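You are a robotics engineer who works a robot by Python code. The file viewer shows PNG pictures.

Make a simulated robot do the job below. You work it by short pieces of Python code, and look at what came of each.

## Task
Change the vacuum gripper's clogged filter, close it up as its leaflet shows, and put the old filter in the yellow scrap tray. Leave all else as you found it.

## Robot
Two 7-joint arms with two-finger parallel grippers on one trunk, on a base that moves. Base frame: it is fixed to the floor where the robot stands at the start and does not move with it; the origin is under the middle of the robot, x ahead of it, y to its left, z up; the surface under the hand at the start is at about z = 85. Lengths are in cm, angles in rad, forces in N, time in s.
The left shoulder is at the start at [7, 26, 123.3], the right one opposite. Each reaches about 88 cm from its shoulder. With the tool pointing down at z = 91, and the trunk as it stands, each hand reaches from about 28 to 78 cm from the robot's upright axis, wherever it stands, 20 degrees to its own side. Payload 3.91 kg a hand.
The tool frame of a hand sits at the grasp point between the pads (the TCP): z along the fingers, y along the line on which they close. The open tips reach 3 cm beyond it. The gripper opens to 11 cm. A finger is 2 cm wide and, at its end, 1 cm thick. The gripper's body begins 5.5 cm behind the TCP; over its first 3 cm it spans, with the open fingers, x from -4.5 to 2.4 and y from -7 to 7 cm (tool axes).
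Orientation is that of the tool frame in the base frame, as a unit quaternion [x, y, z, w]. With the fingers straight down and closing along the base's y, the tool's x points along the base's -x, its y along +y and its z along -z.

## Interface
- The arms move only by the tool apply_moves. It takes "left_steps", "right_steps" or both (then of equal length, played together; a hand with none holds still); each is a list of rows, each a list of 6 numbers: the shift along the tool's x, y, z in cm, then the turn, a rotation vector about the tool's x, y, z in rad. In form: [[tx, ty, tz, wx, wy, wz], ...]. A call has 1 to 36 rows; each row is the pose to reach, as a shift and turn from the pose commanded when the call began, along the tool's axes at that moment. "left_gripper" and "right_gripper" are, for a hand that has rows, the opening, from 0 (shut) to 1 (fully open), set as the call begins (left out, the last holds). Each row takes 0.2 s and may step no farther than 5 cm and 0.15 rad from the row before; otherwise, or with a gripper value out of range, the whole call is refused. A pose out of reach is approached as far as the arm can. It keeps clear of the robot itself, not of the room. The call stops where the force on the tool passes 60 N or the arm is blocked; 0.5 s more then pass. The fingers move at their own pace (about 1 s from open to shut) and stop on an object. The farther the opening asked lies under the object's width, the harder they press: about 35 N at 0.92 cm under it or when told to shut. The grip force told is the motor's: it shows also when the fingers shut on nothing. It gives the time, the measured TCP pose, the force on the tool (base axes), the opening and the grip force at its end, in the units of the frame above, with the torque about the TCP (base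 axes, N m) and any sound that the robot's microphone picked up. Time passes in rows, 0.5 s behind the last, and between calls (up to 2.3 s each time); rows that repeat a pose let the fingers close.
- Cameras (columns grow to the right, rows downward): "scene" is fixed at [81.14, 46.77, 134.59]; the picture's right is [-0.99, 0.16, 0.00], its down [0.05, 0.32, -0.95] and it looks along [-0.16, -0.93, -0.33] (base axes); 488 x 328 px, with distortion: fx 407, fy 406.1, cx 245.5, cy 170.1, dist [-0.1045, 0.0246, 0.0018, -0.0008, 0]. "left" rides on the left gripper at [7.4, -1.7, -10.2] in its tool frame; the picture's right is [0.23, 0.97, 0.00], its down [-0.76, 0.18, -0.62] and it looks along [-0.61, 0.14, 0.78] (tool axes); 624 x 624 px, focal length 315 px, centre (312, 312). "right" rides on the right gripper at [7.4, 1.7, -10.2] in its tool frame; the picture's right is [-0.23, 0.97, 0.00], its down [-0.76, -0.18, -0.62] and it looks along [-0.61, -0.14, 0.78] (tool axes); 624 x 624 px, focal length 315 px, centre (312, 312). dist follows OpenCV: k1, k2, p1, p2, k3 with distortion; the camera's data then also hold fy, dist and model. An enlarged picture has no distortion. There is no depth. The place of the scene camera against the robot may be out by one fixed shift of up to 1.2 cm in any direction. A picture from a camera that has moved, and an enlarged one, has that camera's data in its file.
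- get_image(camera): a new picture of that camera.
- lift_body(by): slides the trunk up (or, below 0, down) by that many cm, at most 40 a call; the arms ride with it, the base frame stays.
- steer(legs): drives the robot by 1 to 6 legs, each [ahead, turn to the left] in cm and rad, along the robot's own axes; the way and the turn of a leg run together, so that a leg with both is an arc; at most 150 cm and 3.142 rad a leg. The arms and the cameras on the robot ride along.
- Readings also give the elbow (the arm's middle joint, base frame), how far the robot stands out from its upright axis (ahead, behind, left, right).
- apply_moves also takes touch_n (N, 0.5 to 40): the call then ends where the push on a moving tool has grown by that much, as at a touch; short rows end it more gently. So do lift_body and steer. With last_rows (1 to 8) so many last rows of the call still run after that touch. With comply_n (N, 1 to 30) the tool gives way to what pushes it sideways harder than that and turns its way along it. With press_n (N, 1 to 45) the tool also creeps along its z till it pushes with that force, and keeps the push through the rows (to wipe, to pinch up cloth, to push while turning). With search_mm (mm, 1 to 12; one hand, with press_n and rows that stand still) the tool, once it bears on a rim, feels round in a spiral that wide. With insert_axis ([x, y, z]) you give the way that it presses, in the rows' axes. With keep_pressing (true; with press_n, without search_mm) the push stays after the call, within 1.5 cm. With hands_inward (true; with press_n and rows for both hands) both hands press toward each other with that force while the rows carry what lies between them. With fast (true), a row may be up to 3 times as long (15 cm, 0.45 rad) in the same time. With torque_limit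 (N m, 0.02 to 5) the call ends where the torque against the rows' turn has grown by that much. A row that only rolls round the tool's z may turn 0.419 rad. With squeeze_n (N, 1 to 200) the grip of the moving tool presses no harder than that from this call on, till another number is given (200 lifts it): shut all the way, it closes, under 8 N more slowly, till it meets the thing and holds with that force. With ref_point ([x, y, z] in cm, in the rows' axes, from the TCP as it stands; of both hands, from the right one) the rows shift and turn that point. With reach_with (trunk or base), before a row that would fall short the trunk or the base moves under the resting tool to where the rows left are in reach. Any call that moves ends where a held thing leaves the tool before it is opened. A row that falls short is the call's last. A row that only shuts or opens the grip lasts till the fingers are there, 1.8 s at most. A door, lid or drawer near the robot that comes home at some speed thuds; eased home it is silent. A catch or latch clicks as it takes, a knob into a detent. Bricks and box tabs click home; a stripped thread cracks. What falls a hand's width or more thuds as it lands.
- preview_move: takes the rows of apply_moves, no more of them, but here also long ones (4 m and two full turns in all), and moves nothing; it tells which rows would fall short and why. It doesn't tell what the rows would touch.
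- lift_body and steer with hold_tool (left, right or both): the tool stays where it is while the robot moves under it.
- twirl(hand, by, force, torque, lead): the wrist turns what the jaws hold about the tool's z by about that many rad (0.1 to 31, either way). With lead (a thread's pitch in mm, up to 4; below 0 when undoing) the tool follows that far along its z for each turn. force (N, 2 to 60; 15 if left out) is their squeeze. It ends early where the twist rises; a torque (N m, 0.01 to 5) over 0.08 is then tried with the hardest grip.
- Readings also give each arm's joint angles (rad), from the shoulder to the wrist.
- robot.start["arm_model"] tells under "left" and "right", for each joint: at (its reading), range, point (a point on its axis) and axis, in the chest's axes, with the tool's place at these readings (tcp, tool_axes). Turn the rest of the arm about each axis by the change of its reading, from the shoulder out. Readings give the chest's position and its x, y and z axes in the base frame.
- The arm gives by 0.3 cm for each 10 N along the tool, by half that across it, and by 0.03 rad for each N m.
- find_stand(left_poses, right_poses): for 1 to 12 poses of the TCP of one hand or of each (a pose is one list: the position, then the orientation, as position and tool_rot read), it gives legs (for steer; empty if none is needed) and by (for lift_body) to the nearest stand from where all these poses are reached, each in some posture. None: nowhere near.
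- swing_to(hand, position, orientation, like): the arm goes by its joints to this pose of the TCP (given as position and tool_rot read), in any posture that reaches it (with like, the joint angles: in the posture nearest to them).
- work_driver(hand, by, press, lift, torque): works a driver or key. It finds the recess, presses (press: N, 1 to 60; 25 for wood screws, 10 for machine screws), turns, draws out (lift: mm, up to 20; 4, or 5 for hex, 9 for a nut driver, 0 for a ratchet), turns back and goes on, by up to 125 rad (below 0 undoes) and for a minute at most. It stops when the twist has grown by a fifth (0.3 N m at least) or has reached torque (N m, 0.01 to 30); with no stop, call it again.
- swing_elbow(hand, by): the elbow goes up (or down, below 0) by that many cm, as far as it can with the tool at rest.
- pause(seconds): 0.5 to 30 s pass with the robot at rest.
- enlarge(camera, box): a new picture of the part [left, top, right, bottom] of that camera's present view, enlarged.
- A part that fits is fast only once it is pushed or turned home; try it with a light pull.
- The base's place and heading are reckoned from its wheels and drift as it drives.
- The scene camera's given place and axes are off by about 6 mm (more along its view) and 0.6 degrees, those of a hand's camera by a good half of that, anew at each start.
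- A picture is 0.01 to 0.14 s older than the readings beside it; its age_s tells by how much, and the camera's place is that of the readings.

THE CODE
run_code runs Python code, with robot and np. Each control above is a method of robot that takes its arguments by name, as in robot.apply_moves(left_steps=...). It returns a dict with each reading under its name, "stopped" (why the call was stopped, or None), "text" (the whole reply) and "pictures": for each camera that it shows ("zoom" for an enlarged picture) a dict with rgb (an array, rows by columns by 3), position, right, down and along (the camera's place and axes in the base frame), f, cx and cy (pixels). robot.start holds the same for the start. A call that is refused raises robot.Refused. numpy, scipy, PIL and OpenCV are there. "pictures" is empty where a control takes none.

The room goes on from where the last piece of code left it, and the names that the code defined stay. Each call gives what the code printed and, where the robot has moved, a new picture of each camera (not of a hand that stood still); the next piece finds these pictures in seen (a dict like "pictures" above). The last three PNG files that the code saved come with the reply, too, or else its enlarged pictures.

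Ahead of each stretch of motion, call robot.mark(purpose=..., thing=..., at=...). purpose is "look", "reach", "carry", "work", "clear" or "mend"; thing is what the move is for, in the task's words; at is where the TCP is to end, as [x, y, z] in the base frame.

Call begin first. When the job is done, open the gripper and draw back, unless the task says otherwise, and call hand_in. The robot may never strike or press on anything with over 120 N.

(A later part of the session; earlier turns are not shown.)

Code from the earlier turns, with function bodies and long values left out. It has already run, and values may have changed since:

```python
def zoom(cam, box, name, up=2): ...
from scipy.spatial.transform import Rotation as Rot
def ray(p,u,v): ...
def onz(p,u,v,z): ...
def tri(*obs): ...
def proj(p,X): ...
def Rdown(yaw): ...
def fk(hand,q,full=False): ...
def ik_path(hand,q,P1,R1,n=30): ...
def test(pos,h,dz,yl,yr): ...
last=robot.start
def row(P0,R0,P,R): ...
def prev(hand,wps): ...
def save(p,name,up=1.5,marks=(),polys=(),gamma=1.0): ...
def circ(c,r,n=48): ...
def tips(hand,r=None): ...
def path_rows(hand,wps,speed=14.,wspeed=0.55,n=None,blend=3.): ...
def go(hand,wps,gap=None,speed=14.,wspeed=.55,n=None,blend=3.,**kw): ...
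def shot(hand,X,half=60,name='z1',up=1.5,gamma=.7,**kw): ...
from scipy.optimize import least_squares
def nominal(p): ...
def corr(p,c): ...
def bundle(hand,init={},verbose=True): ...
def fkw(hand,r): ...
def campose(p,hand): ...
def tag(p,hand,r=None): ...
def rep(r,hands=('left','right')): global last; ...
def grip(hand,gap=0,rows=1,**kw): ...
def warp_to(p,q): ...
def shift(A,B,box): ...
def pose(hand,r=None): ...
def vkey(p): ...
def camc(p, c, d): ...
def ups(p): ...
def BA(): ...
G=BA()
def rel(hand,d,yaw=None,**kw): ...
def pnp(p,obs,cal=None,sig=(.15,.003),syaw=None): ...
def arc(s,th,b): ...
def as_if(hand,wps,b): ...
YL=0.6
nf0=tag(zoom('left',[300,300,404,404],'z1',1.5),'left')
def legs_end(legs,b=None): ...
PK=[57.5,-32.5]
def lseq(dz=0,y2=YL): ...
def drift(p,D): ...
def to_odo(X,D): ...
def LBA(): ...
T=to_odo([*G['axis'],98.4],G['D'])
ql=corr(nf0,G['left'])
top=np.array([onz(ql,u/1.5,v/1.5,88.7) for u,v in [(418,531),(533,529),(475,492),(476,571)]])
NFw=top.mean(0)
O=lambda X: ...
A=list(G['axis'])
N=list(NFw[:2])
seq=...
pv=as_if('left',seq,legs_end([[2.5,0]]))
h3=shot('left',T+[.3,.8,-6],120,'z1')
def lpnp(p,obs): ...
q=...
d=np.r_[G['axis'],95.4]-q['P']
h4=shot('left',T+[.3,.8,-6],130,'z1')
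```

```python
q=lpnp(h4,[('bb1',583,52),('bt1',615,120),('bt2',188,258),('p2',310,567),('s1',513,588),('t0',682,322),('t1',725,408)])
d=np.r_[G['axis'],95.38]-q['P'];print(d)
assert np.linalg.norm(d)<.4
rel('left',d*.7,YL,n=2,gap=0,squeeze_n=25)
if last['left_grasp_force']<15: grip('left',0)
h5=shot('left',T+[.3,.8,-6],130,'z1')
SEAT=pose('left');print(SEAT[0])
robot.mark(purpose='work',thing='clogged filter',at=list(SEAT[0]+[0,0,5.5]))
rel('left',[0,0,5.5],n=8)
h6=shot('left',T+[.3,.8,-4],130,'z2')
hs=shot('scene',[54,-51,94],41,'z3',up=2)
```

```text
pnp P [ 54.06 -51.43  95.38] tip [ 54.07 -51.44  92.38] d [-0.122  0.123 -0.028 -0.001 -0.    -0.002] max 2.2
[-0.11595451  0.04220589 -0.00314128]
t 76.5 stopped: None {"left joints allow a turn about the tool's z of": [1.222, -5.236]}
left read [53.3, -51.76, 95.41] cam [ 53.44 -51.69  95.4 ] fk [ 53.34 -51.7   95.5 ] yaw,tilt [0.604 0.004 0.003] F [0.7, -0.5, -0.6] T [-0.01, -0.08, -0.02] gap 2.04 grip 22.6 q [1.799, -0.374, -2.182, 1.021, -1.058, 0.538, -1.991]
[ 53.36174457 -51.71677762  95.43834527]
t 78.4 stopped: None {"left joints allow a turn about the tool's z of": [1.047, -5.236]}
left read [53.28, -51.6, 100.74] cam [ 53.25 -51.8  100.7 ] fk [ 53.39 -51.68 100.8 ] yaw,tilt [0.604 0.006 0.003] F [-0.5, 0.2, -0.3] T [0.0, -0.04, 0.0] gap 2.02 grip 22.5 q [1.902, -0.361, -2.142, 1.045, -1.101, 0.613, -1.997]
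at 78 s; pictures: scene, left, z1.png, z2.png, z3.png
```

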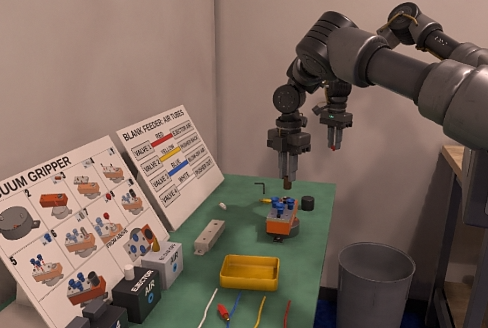

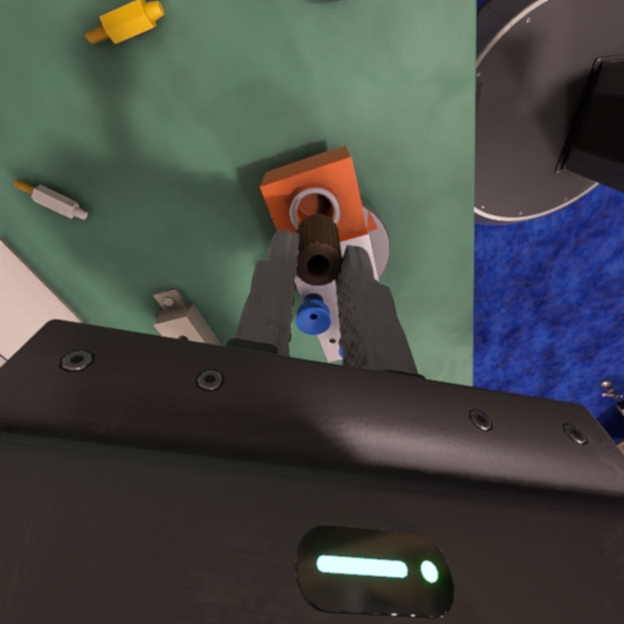

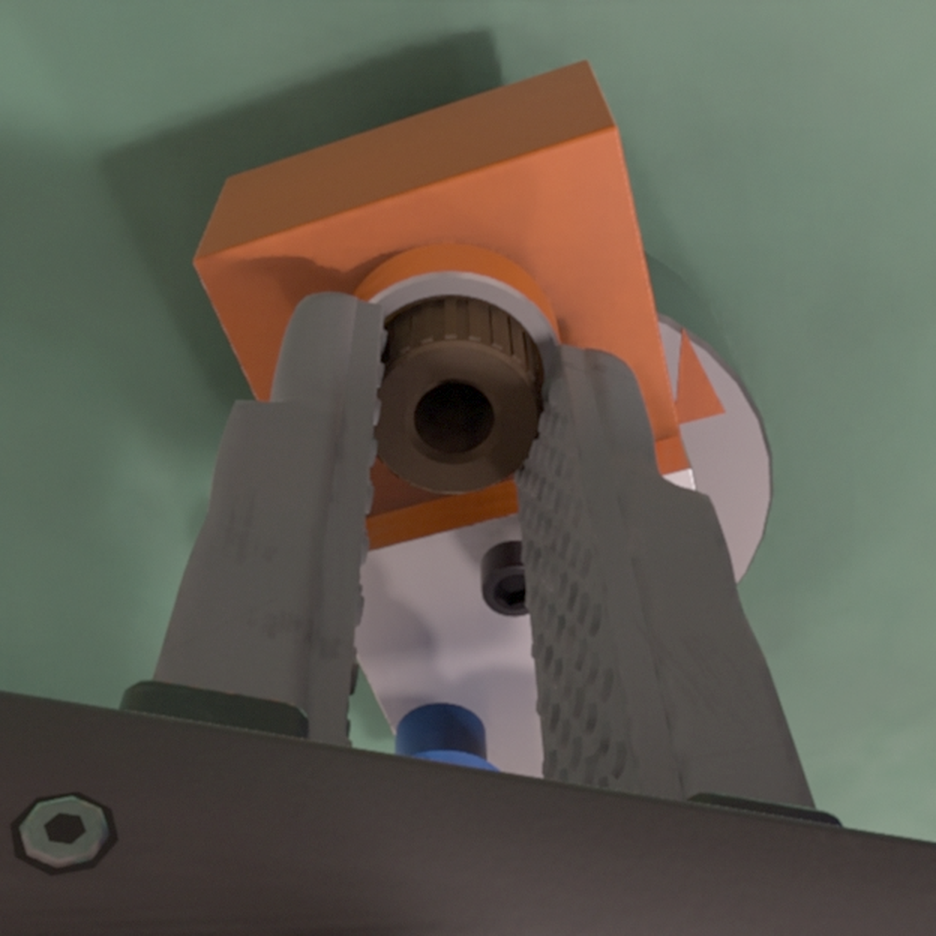

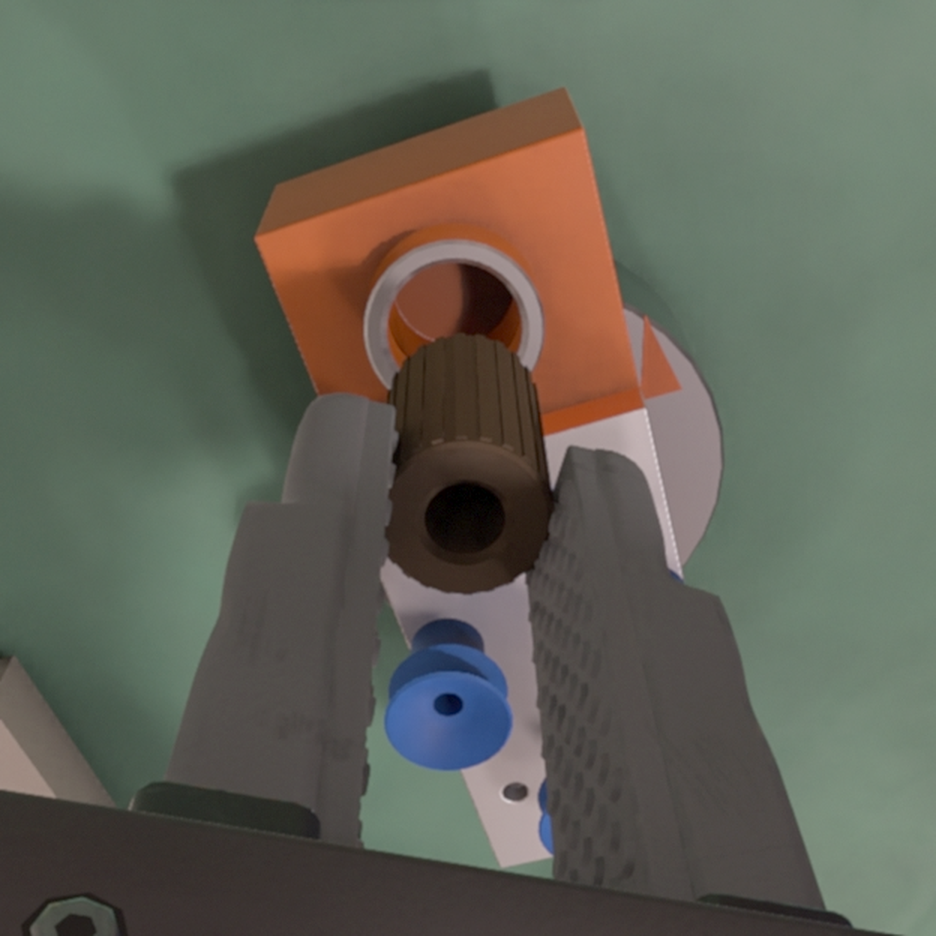

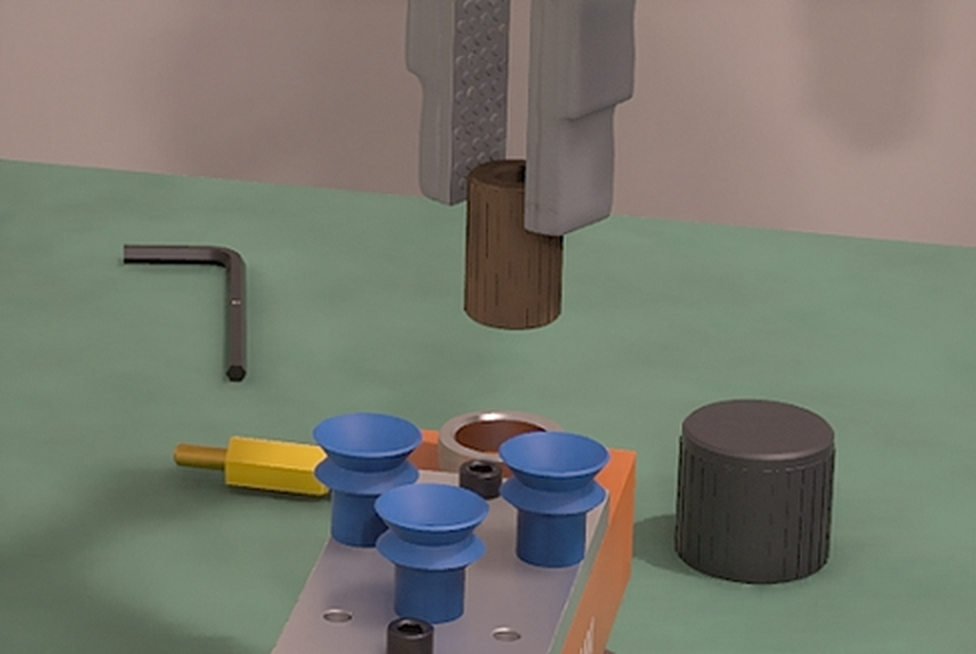

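```python
pk=O(PK+[90.55])
robot.mark(purpose='carry',thing='old filter',at=list(pk))
P0=pose('left')[0]
wp=[(P0+[0.3,1.5,1.8],YL),(pk+[0,-1,11],YL),(pk+[0,0,1.0],YL)]
print(robot.preview_move(left_steps=path_rows('left',wp))['text'])
go('left',wp,blend=4)
go('left',[(pk+[0,0,-.6],YL)],n=8,touch_n=2.0)
OLDPARK=pose('left')[0]
hs=shot('scene',PK+[88],41,'z3',up=2)
h7=shot('left',OLDPARK+[0,0,-3],130,'z2')
```

```text
every row is in reach
t 81.4 stopped: None {"left joints allow a turn about the tool's z of": [1.222, -4.887]}
left read [56.78, -32.83, 91.75] cam [ 56.82 -32.92  91.74] fk [ 56.8  -32.88  91.68] yaw,tilt [ 0.603 -0.001 -0.006] F [-1.2, 0.5, -1.1] T [0.03, 0.01, 0.01] gap 2.02 grip 22.2 q [1.778, 0.141, -2.086, 1.862, -1.047, 0.061, -1.777]
t 83.3 stopped: stopped in row 7 (left hand): the force on the tool changed by as much as was asked; the commanded pose now lies on the row's line, as far along as the tool got {"left joints allow a turn about the tool's z of": [1.222, -4.887], 'stopped in row 7 (left hand)': "the force on the tool changed by as much as was asked; the commanded pose now lies on the row's line, as far along as the tool got"}
left read [56.88, -32.88, 90.58] cam [ 57.04 -32.91  90.7 ] fk [ 56.96 -32.85  90.65] yaw,tilt [ 0.597 -0.     0.   ] F [0.1, 0.4, -0.7] T [0.01, -0.02, 0.0] gap 2.02 grip 22.3 q [1.758, 0.136, -2.098, 1.843, -1.042, 0.051, -1.796]
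at 83 s; pictures: scene, left, z3.png, z2.png
```

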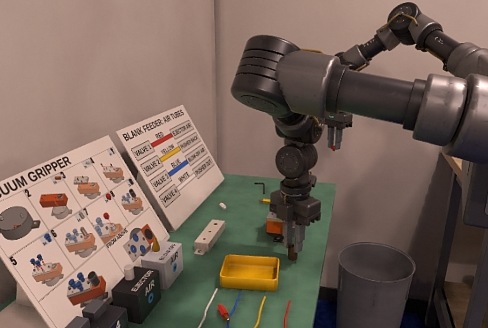

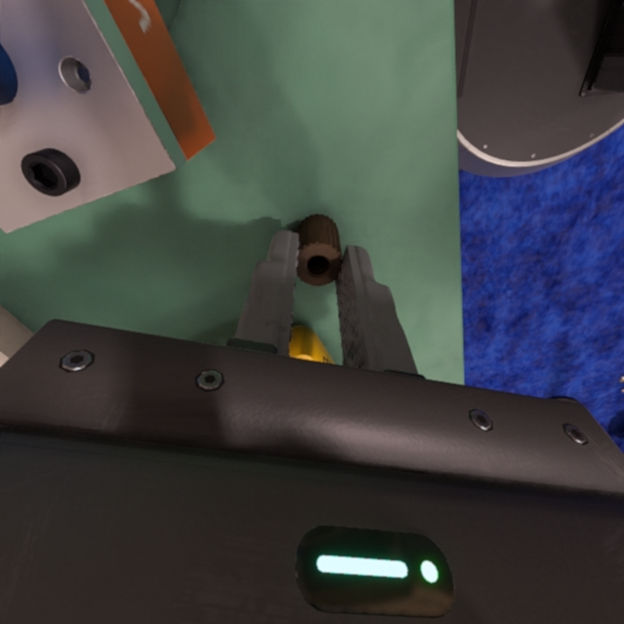

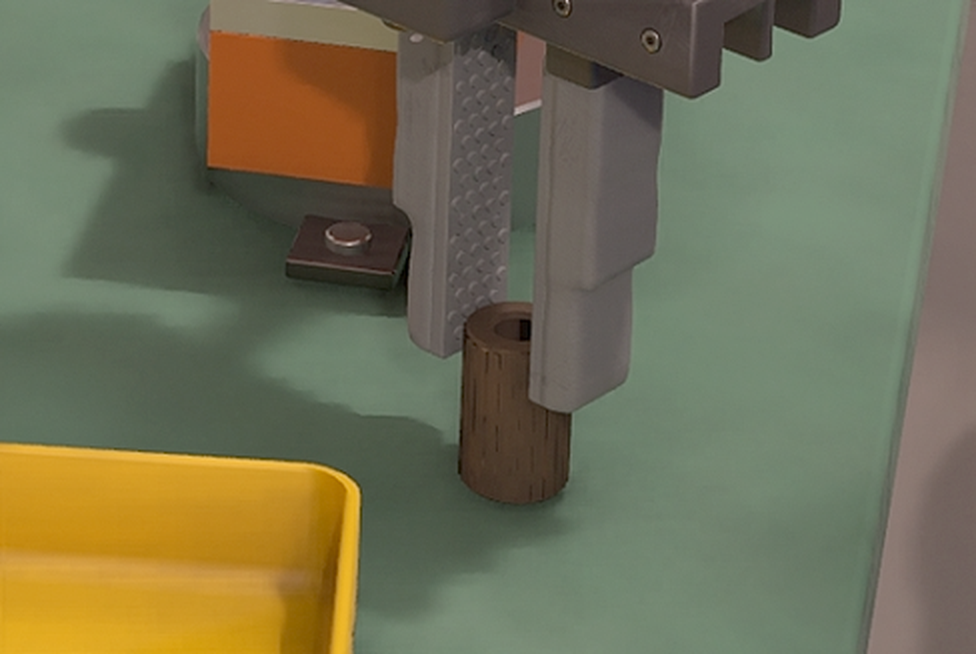

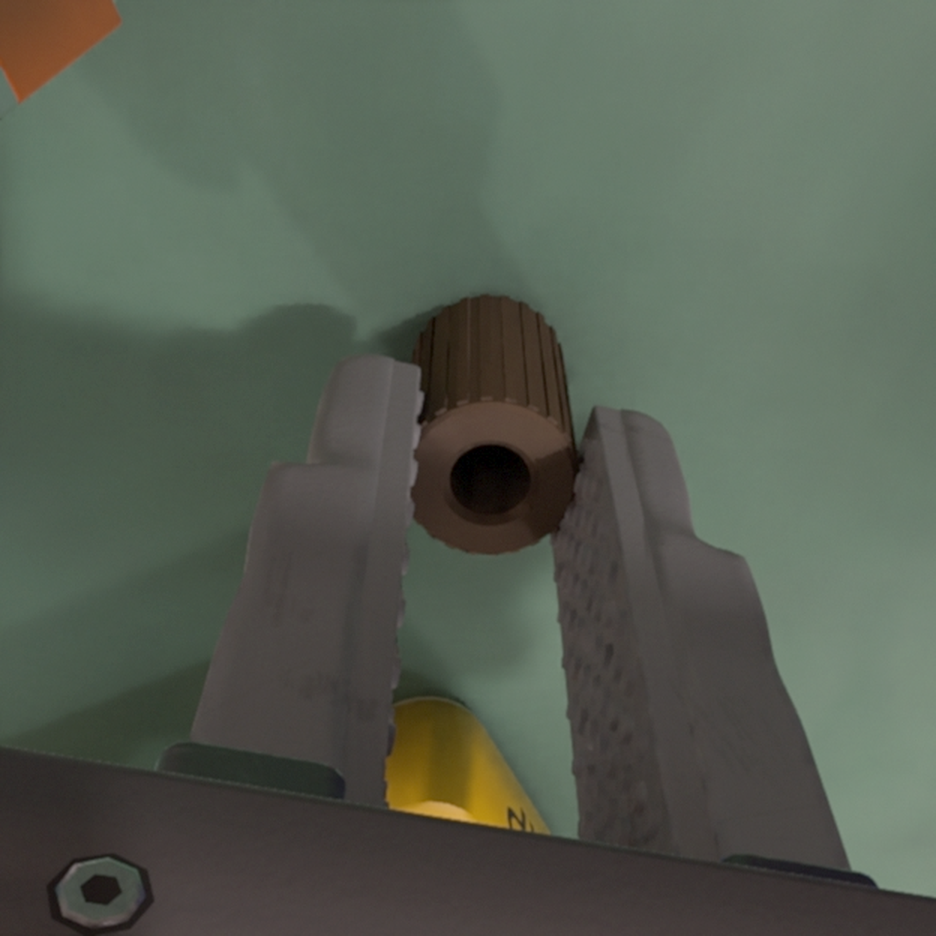

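```python
robot.mark(purpose='clear',thing='old filter',at=list(OLDPARK+[0,0,4]))
grip('left',3.6)
nf=O([75.5,9.45,93.3])
robot.mark(purpose='reach',thing='new filter',at=[nf[0],nf[1],90.6])
wp=[(OLDPARK+[0,0,5.5],YL),(nf+[-1,-2.5,2.5],0.88),(nf,0.9)]
pv=robot.preview_move(left_steps=path_rows('left',wp,speed=17))['text'];print(pv)
assert 'every' in pv
go('left',wp,speed=17)
i1=shot('left',nf+[0,0,-5],110,'z1')
```

```text
t 84.1 stopped: None {'left_mean force': [-0.3, 0.09, 0.33], 'right_mean force': [0.03, 0.05, 0.03], "left joints allow a turn about the tool's z of": [1.222, -4.887]}
left read [56.81, -32.89, 90.53] cam [ 56.96 -32.83  90.67] fk [ 57.   -32.8   90.66] yaw,tilt [ 0.598 -0.001  0.001] F [0.3, 0.9, 0.5] T [0.03, -0.01, 0.01] gap 3.61 grip 0.1 q [1.758, 0.138, -2.098, 1.845, -1.042, 0.049, -1.796]
every row is in reach
t 88.1 stopped: None {"left joints allow a turn about the tool's z of": [0.349, -5.585]}
left read [75.34, 9.19, 93.36] cam [75.44  9.07 93.41] fk [75.31  9.26 93.33] yaw,tilt [0.898 0.004 0.003] F [-0.3, 0.8, 0.0] T [-0.02, -0.02, 0.0] gap 3.61 grip 0.2 q [2.053, 1.403, -2.274, 2.018, -1.339, -0.024, -2.58]
at 88 s; pictures: scene, left, z1.png
```

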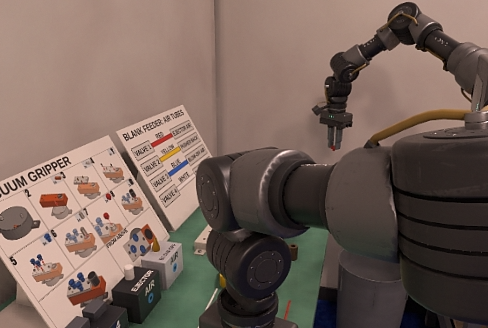

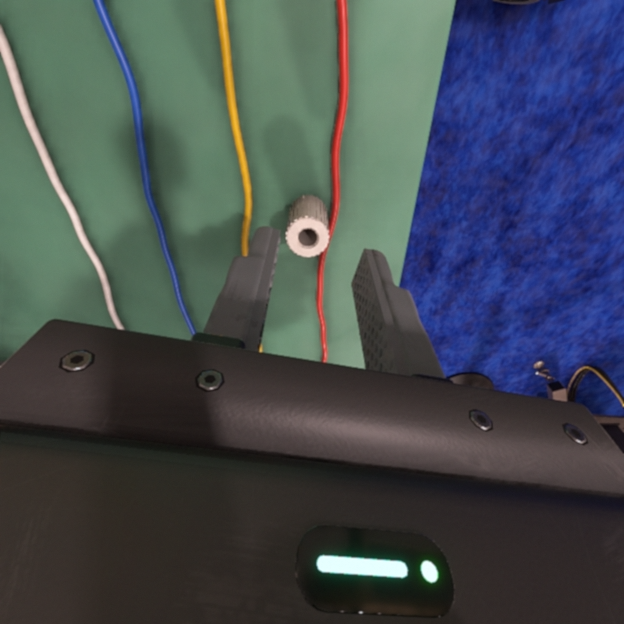

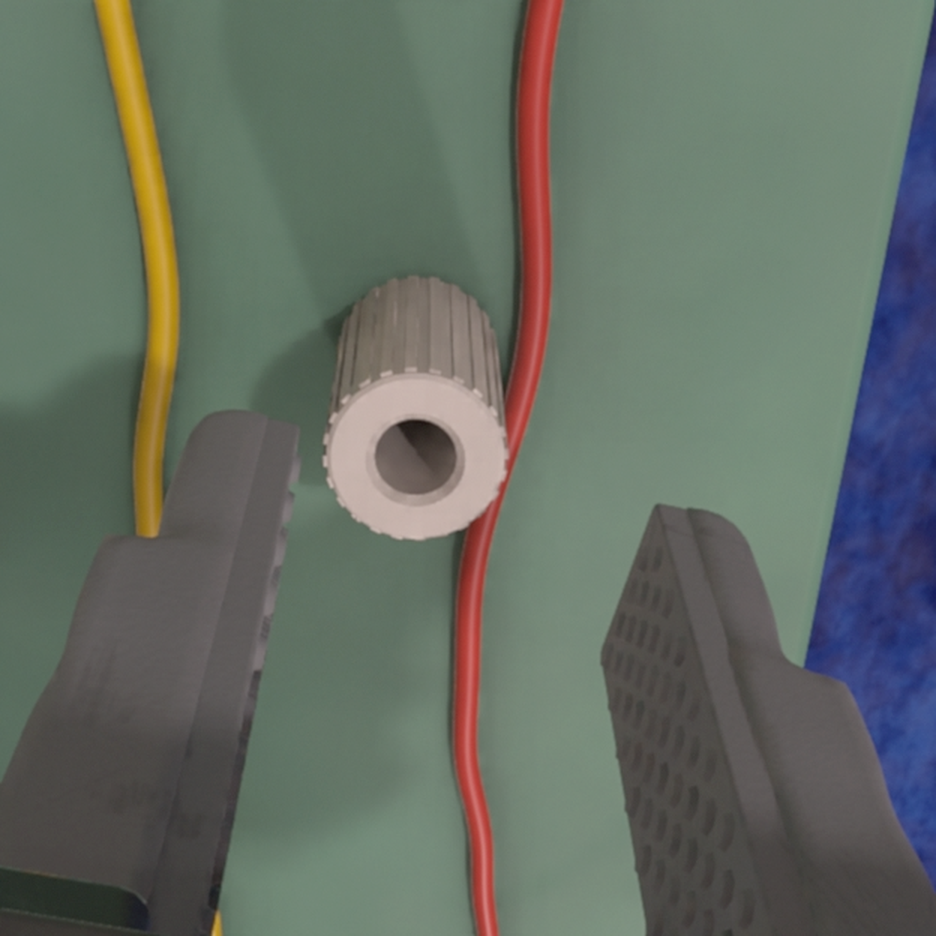

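```python
def toolcam(p):
    q=corr(p,G[p['hand']]);Ri=p['R'].inv()
    q['position']=Ri.apply(q['position']-p['P'])
    for k in ('right','down','along'): q[k]=Ri.apply(q[k])
    return q
def fitc(q,pts,z):
    X=np.array([onz(q,u/1.5,v/1.5,z) for u,v in pts])[:,:2]
    s=least_squares(lambda c:np.linalg.norm(X-c[:2],axis=1)-c[2],np.r_[X.mean(0),1],loss='soft_l1',f_scale=.02);return s.x.round(3)
print('old top',fitc(toolcam(h7),[(488,398),(490,555),(425,528),(553,530),(436,415),(548,418)],2.22),'bottom',fitc(toolcam(h7),[(487,294),(440,310),(535,313),(420,335),(558,342)],5.47))
P,R=pose('left');print(P)
newtop=[(417,369),(416,541),(322,455),(510,455),(350,516),(484,513),(350,396),(482,394)]
for z in (4.9,5.05,5.2): print(z,fitc(toolcam(i1),newtop,z),fitc(toolcam(i1),[(416,276),(372,290),(463,290),(345,322),(490,322)],z+3.25))
```

```text
old top [ 0.09  -0.028  1.071] bottom [ 0.067 -0.028  1.066]
[75.36437153  9.17548293 93.36514075]
4.9 [ 0.009 -0.505  1.095] [-0.013 -0.517  1.087]
5.05 [-0.06  -0.491  1.106] [-0.07  -0.506  1.096]
5.2 [-0.129 -0.478  1.117] [-0.127 -0.495  1.105]
at 88 s; pictures: none, as the robot has not moved
```

```python
P,R=pose('left')
d=R.apply([-0.08,-0.44,0]);d[2]=90.57-P[2]
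rel('left',d,0.9,n=5)
i2=shot('left',nf+[0.5,0,-5],120,'z1')
```

```text
t 89.6 stopped: None {"left joints allow a turn about the tool's z of": [0.349, -5.585]}
left read [75.43, 9.05, 90.46] cam [75.64  9.07 90.45] fk [75.4   9.09 90.43] yaw,tilt [ 0.898 -0.004 -0.004] F [-0.2, -0.3, -0.5] T [-0.01, -0.01, 0.0] gap 3.61 grip 0.0 q [1.963, 1.389, -2.293, 1.99, -1.23, -0.072, -2.601]
at 90 s; pictures: scene, left, z1.png
```

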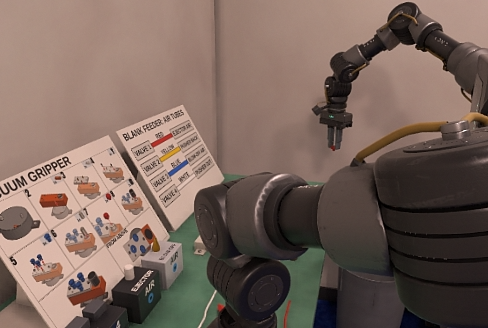

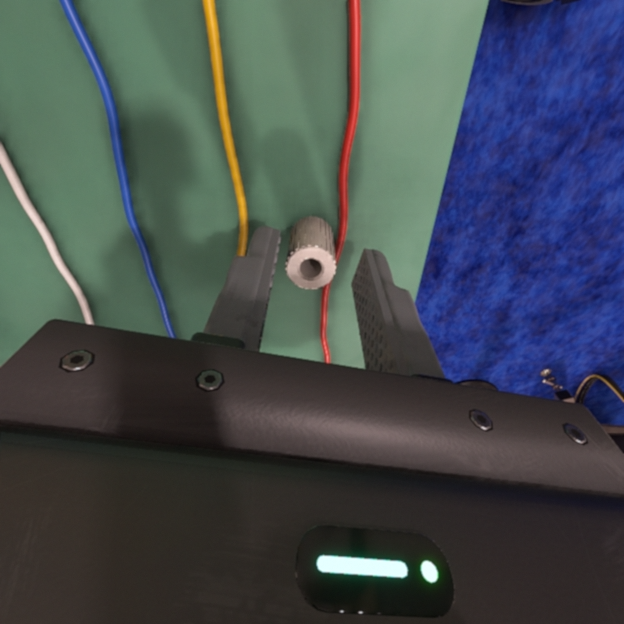

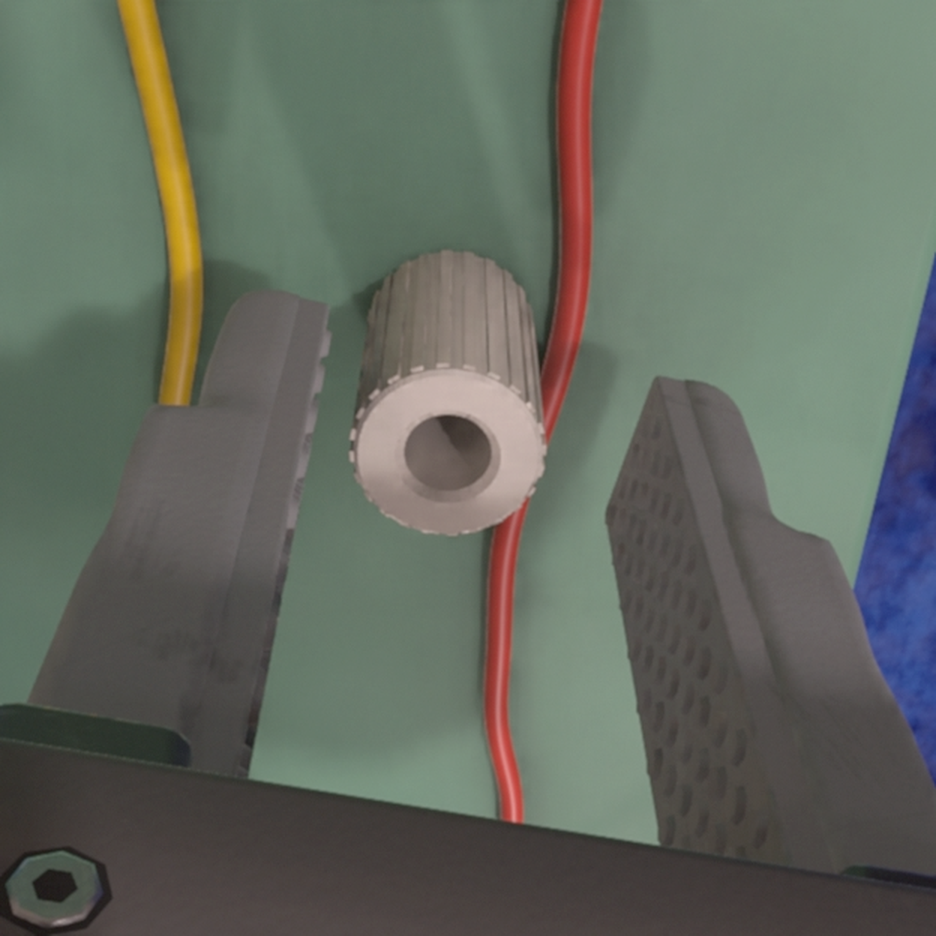

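```python
c=fitc(toolcam(i2),[(447,363),(448,536),(349,450),(546,450),(378,509),(518,509),(376,391),(516,390)],2.13);print(c)
P,R=pose('left')
d=R.apply([c[0]-.03,c[1]+.03,0]);d[2]=0.08
rw=row(P,R,P+d,R)
rep(robot.apply_moves(left_steps=[rw]*4,left_gripper=0,squeeze_n=30),('left',))
if last['left_grasp_force']<15: grip('left',0)
i3=shot('left',nf+[0.5,0,-5],120,'z1')
save(toolcam(i3),'z1',polys=[circ([.09,-.028,2.22],1.1),circ([.067,-.028,5.47],1.1)],gamma=.8)
```

```text
[-0.081 -0.318  1.097]
t 90.7 stopped: None {'left_mean force': [0.15, 0.29, 0.03], 'right_mean force': [0.15, 0.15, 0.16], "left joints allow a turn about the tool's z of": [0.349, -5.585]}
left read [75.76, 8.94, 90.43] cam [75.84  8.99 90.51] fk [75.68  9.06 90.43] yaw,tilt [ 0.897 -0.003 -0.005] F [-0.4, -0.2, 1.4] T [-0.01, 0.0, -0.05] gap 1.98 grip 26.8 q [1.96, 1.382, -2.292, 1.977, -1.229, -0.065, -2.608]
at 91 s; pictures: scene, left, z1.png
```

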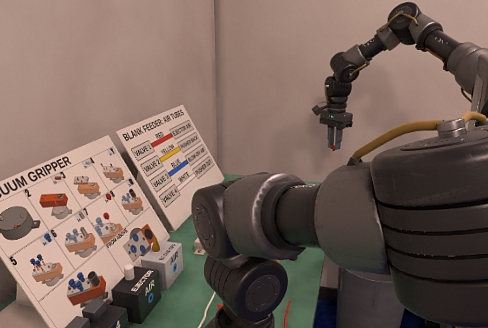

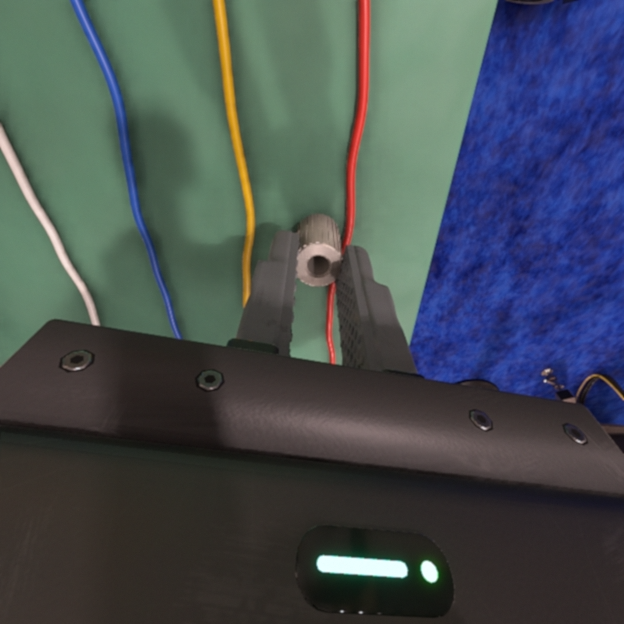

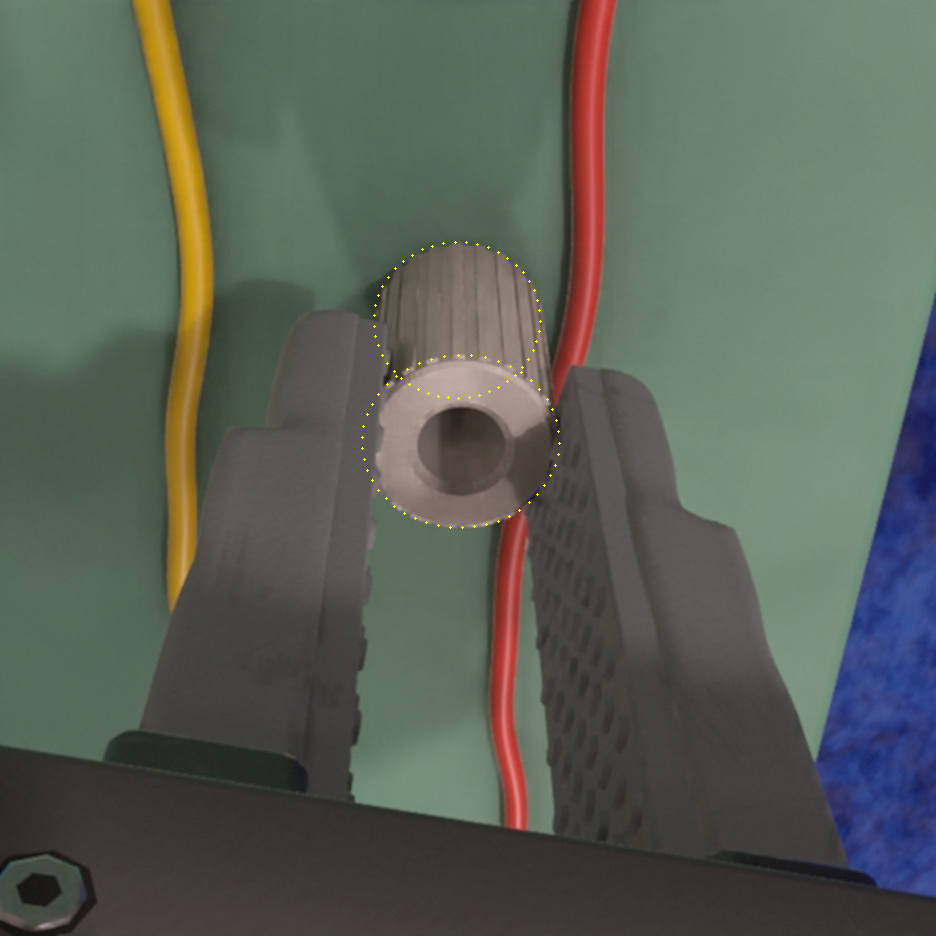

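```python
P=pose('left')[0];Sx=SEAT[0]
robot.mark(purpose='carry',thing='new filter',at=list(Sx))
wp=[(P+[0,0,4.5],0.9),([61,-30,103],0.7),(Sx+[0,0,7.8],YL),(Sx+[0,0,3.3],YL)]
pv=robot.preview_move(left_steps=path_rows('left',wp,speed=17))['text'];print(pv)
assert 'every' in pv
go('left',wp,speed=17)
j1=shot('left',T+[.3,.8,-5],130,'z1')
js=shot('scene',[54,-51,94],41,'z3',up=2)
```

```text
every row is in reach
t 96.1 stopped: None {"left joints allow a turn about the tool's z of": [1.047, -5.236]}
left read [53.28, -52.0, 98.64] cam [ 53.53 -51.98  98.61] fk [ 53.28 -52.01  98.72] yaw,tilt [ 0.6   -0.004  0.   ] F [1.0, -0.1, 0.1] T [0.01, 0.01, 0.03] gap 1.98 grip 26.8 q [1.822, -0.368, -2.084, 0.979, -1.183, 0.522, -2.072]
at 96 s; pictures: scene, left, z1.png, z3.png
```

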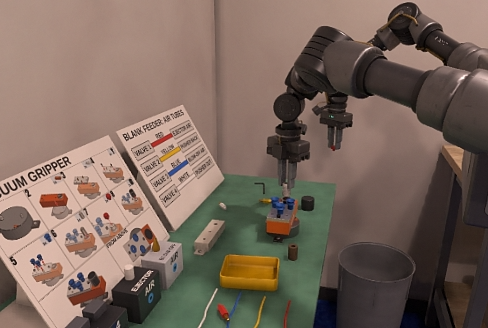

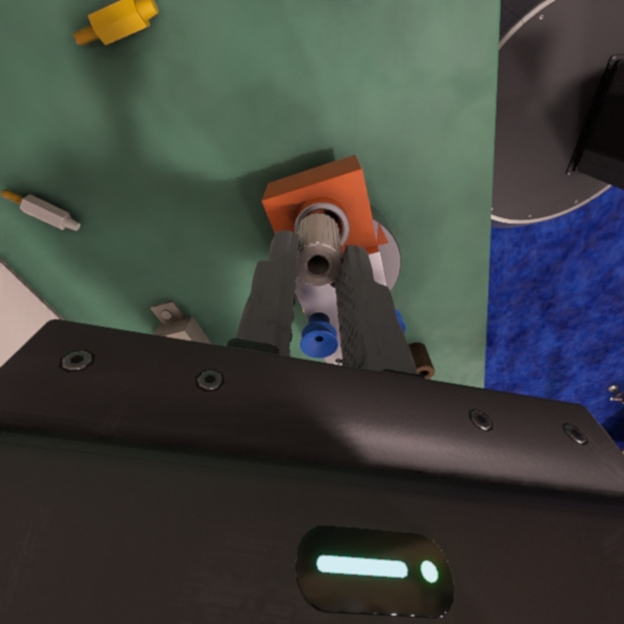

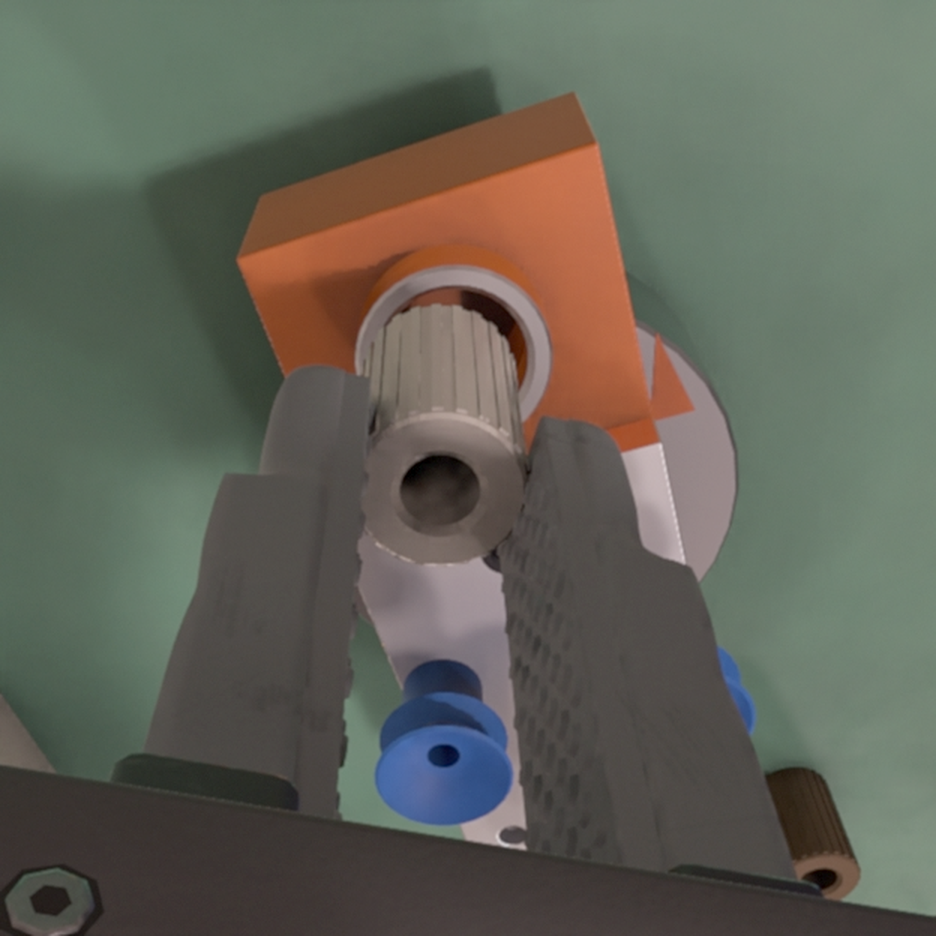

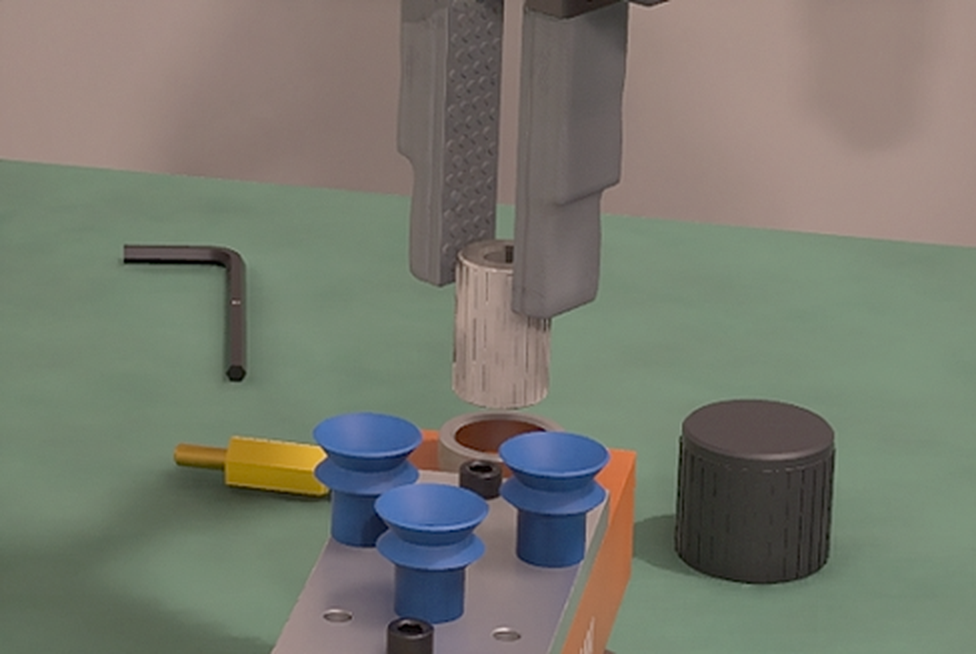

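```python
qs=lpnp(h5,[('bb1',587,59),('bt1',618,125),('bt2',193,263),('p1',692,468),('t0',684,326),('t1',727,412)])
q=lpnp(j1,[('bb1',574,91),('bt1',598,141),('bt2',237,258),('p1',661,443),('t0',659,331),('t1',695,409),('h1',512,837)])
fb_=fitc(toolcam(j1),[(436,304),(395,316),(482,318),(372,342),(507,345)],5.42);print(fb_)
B=q['P']+q['R'].apply([fb_[0],fb_[1],5.42]);Bs=qs['P']+qs['R'].apply([.08,-.028,3.2]);print(B,Bs,G['axis'])
tgt=(Bs[:2]+G['axis'])/2
d=np.r_[tgt-B[:2],92.4-B[2]];print(d)
def shiftby(hand,d,n=3,**kw):
    P,R=pose(hand);rw=np.array(row(P,R,P+np.array(d),R))
    return rep(robot.apply_moves(**{hand+'_steps':[list(rw*(i+1)/n) for i in range(n)]},**kw),(hand,))
assert np.linalg.norm(d[:2])<.6
shiftby('left',d)
j2=shot('left',T+[.3,.8,-5],130,'z1')
js=shot('scene',[54,-51,94],41,'z3',up=2)
```

```text
pnp P [ 53.91 -51.38  95.4 ] tip [ 53.9  -51.37  92.4 ] d [-0.127 -0.008  0.029  0.     0.002 -0.002] max 1.5
pnp P [ 53.67 -51.37  98.44] tip [ 53.77 -51.37  95.45] d [-0.462  0.288 -0.132 -0.001 -0.031  0.109] max 70.6
[ 0.099 -0.014  1.076]
[ 53.78852483 -51.43817472  93.02431769] [ 53.84730928 -51.43982817  92.19723211] [ 53.94401657 -51.38919019]
[ 0.10713809  0.02366554 -0.62431769]
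t 97.2 stopped: None {"left joints allow a turn about the tool's z of": [1.047, -5.236]}
left read [53.62, -51.94, 98.08] cam [ 53.62 -52.03  98.01] fk [ 53.53 -51.88  98.15] yaw,tilt [ 0.601 -0.005 -0.   ] F [-0.5, 0.5, -0.1] T [-0.01, -0.02, -0.02] gap 1.98 grip 27.6 q [1.812, -0.363, -2.089, 0.983, -1.176, 0.511, -2.072]
at 97 s; pictures: scene, left, z1.png, z3.png
```

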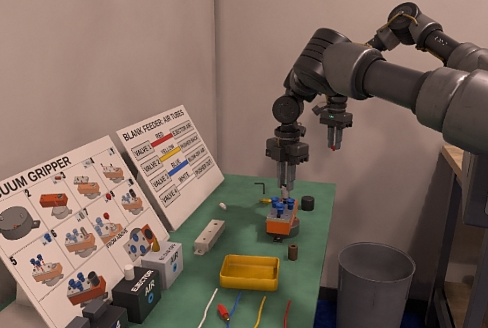

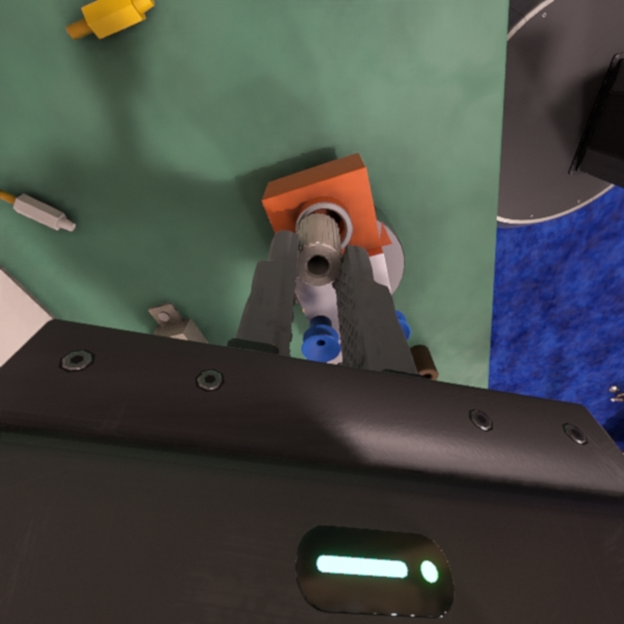

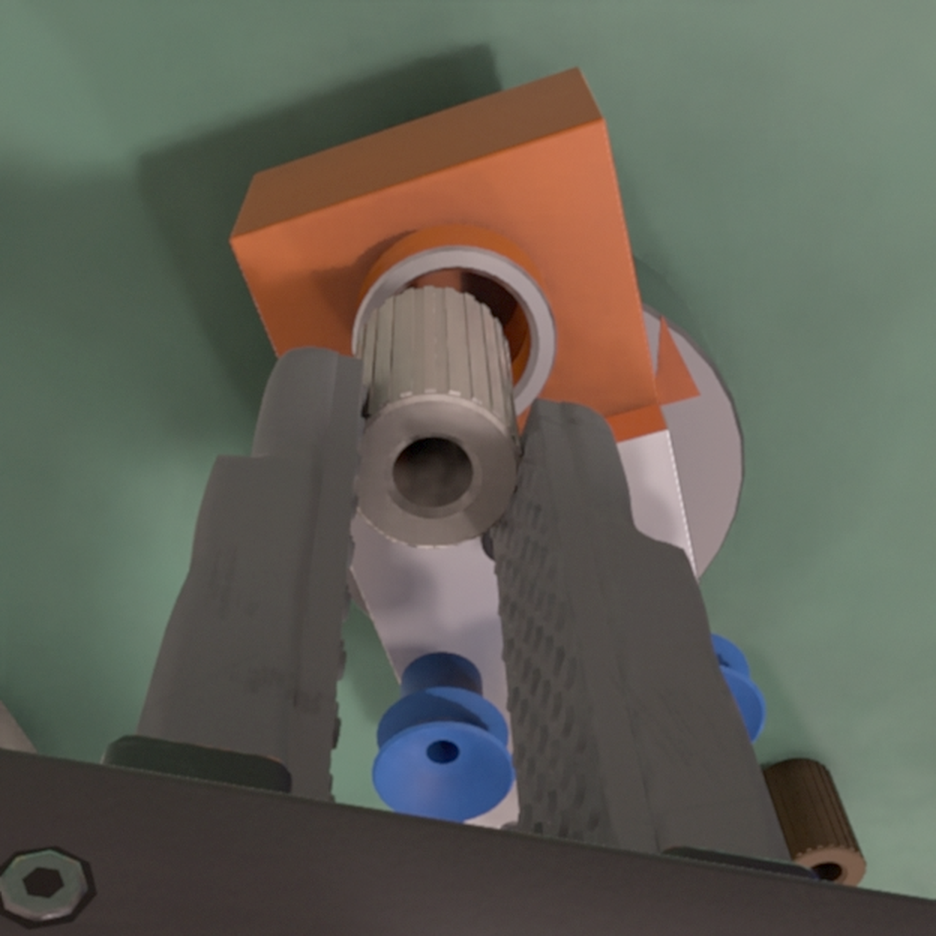

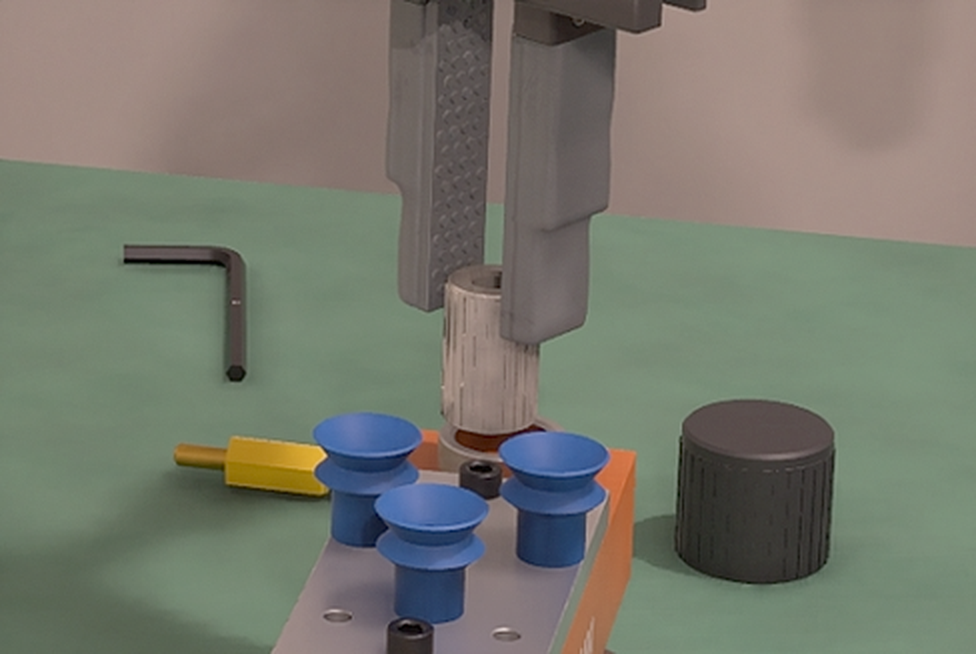

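```python
q1=lpnp(j1,[('bb1',574,91),('bt1',598,141),('bt2',237,258),('p1',661,443),('t0',659,331),('t1',695,409)])
q=lpnp(j2,[('bb1',578,66),('bt1',604,118),('bt2',229,238),('p1',668,429),('t0',663,314),('t1',701,393)])
B1=q1['P']+q1['R'].apply([fb_[0],fb_[1],5.42]);B=q['P']+q['R'].apply([fb_[0],fb_[1],5.42]);print(B1,B,tgt)
sc=corr({**js,'P':js['position'],'R':Rot.identity()},G['scene'])
print(proj(sc,B1)*2,proj(sc,B)*2,proj(sc,[*tgt,92.17])*2)
print('collar outer',fitc(q,[(455,245),(556,335),(352,340),(385,272),(528,275),(535,398)],92.17))
```

```text
pnp P [ 54.01 -51.69  98.58] tip [ 54.02 -51.69  95.58] d [-0.115 -0.032  0.006 -0.     0.001  0.002] max 0.8
pnp P [ 54.21 -51.59  98.03] tip [ 54.23 -51.59  95.03] d [-0.009  0.114  0.051  0.001  0.001  0.001] max 0.8
[ 53.95856986 -51.76137398  93.1606866 ] [ 54.16734355 -51.66213677  92.6053777 ] [ 53.89566292 -51.41450918]
[498.19963098 388.28014053] [489.77922185 412.95988107] [503.54172443 433.84270555]
collar outer [ 53.919 -51.432   1.486]
at 97 s; pictures: none, as the robot has not moved
```

```python
shiftby('left',[-0.24,0.22,-0.25],n=2)
j3=shot('left',T+[.3,.8,-5],130,'z1')
js=shot('scene',[54,-51,94],41,'z3',up=2)
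```

```text
t 97.9 stopped: None {"left joints allow a turn about the tool's z of": [1.222, -5.236]}
left read [53.38, -51.79, 97.68] cam [ 53.41 -51.87  97.65] fk [ 53.21 -51.76  97.78] yaw,tilt [ 0.6   -0.005 -0.   ] F [0.1, -0.1, -0.9] T [0.0, 0.03, -0.05] gap 1.98 grip 26.9 q [1.806, -0.361, -2.084, 0.995, -1.173, 0.501, -2.063]
at 98 s; pictures: scene, left, z1.png, z3.png
```

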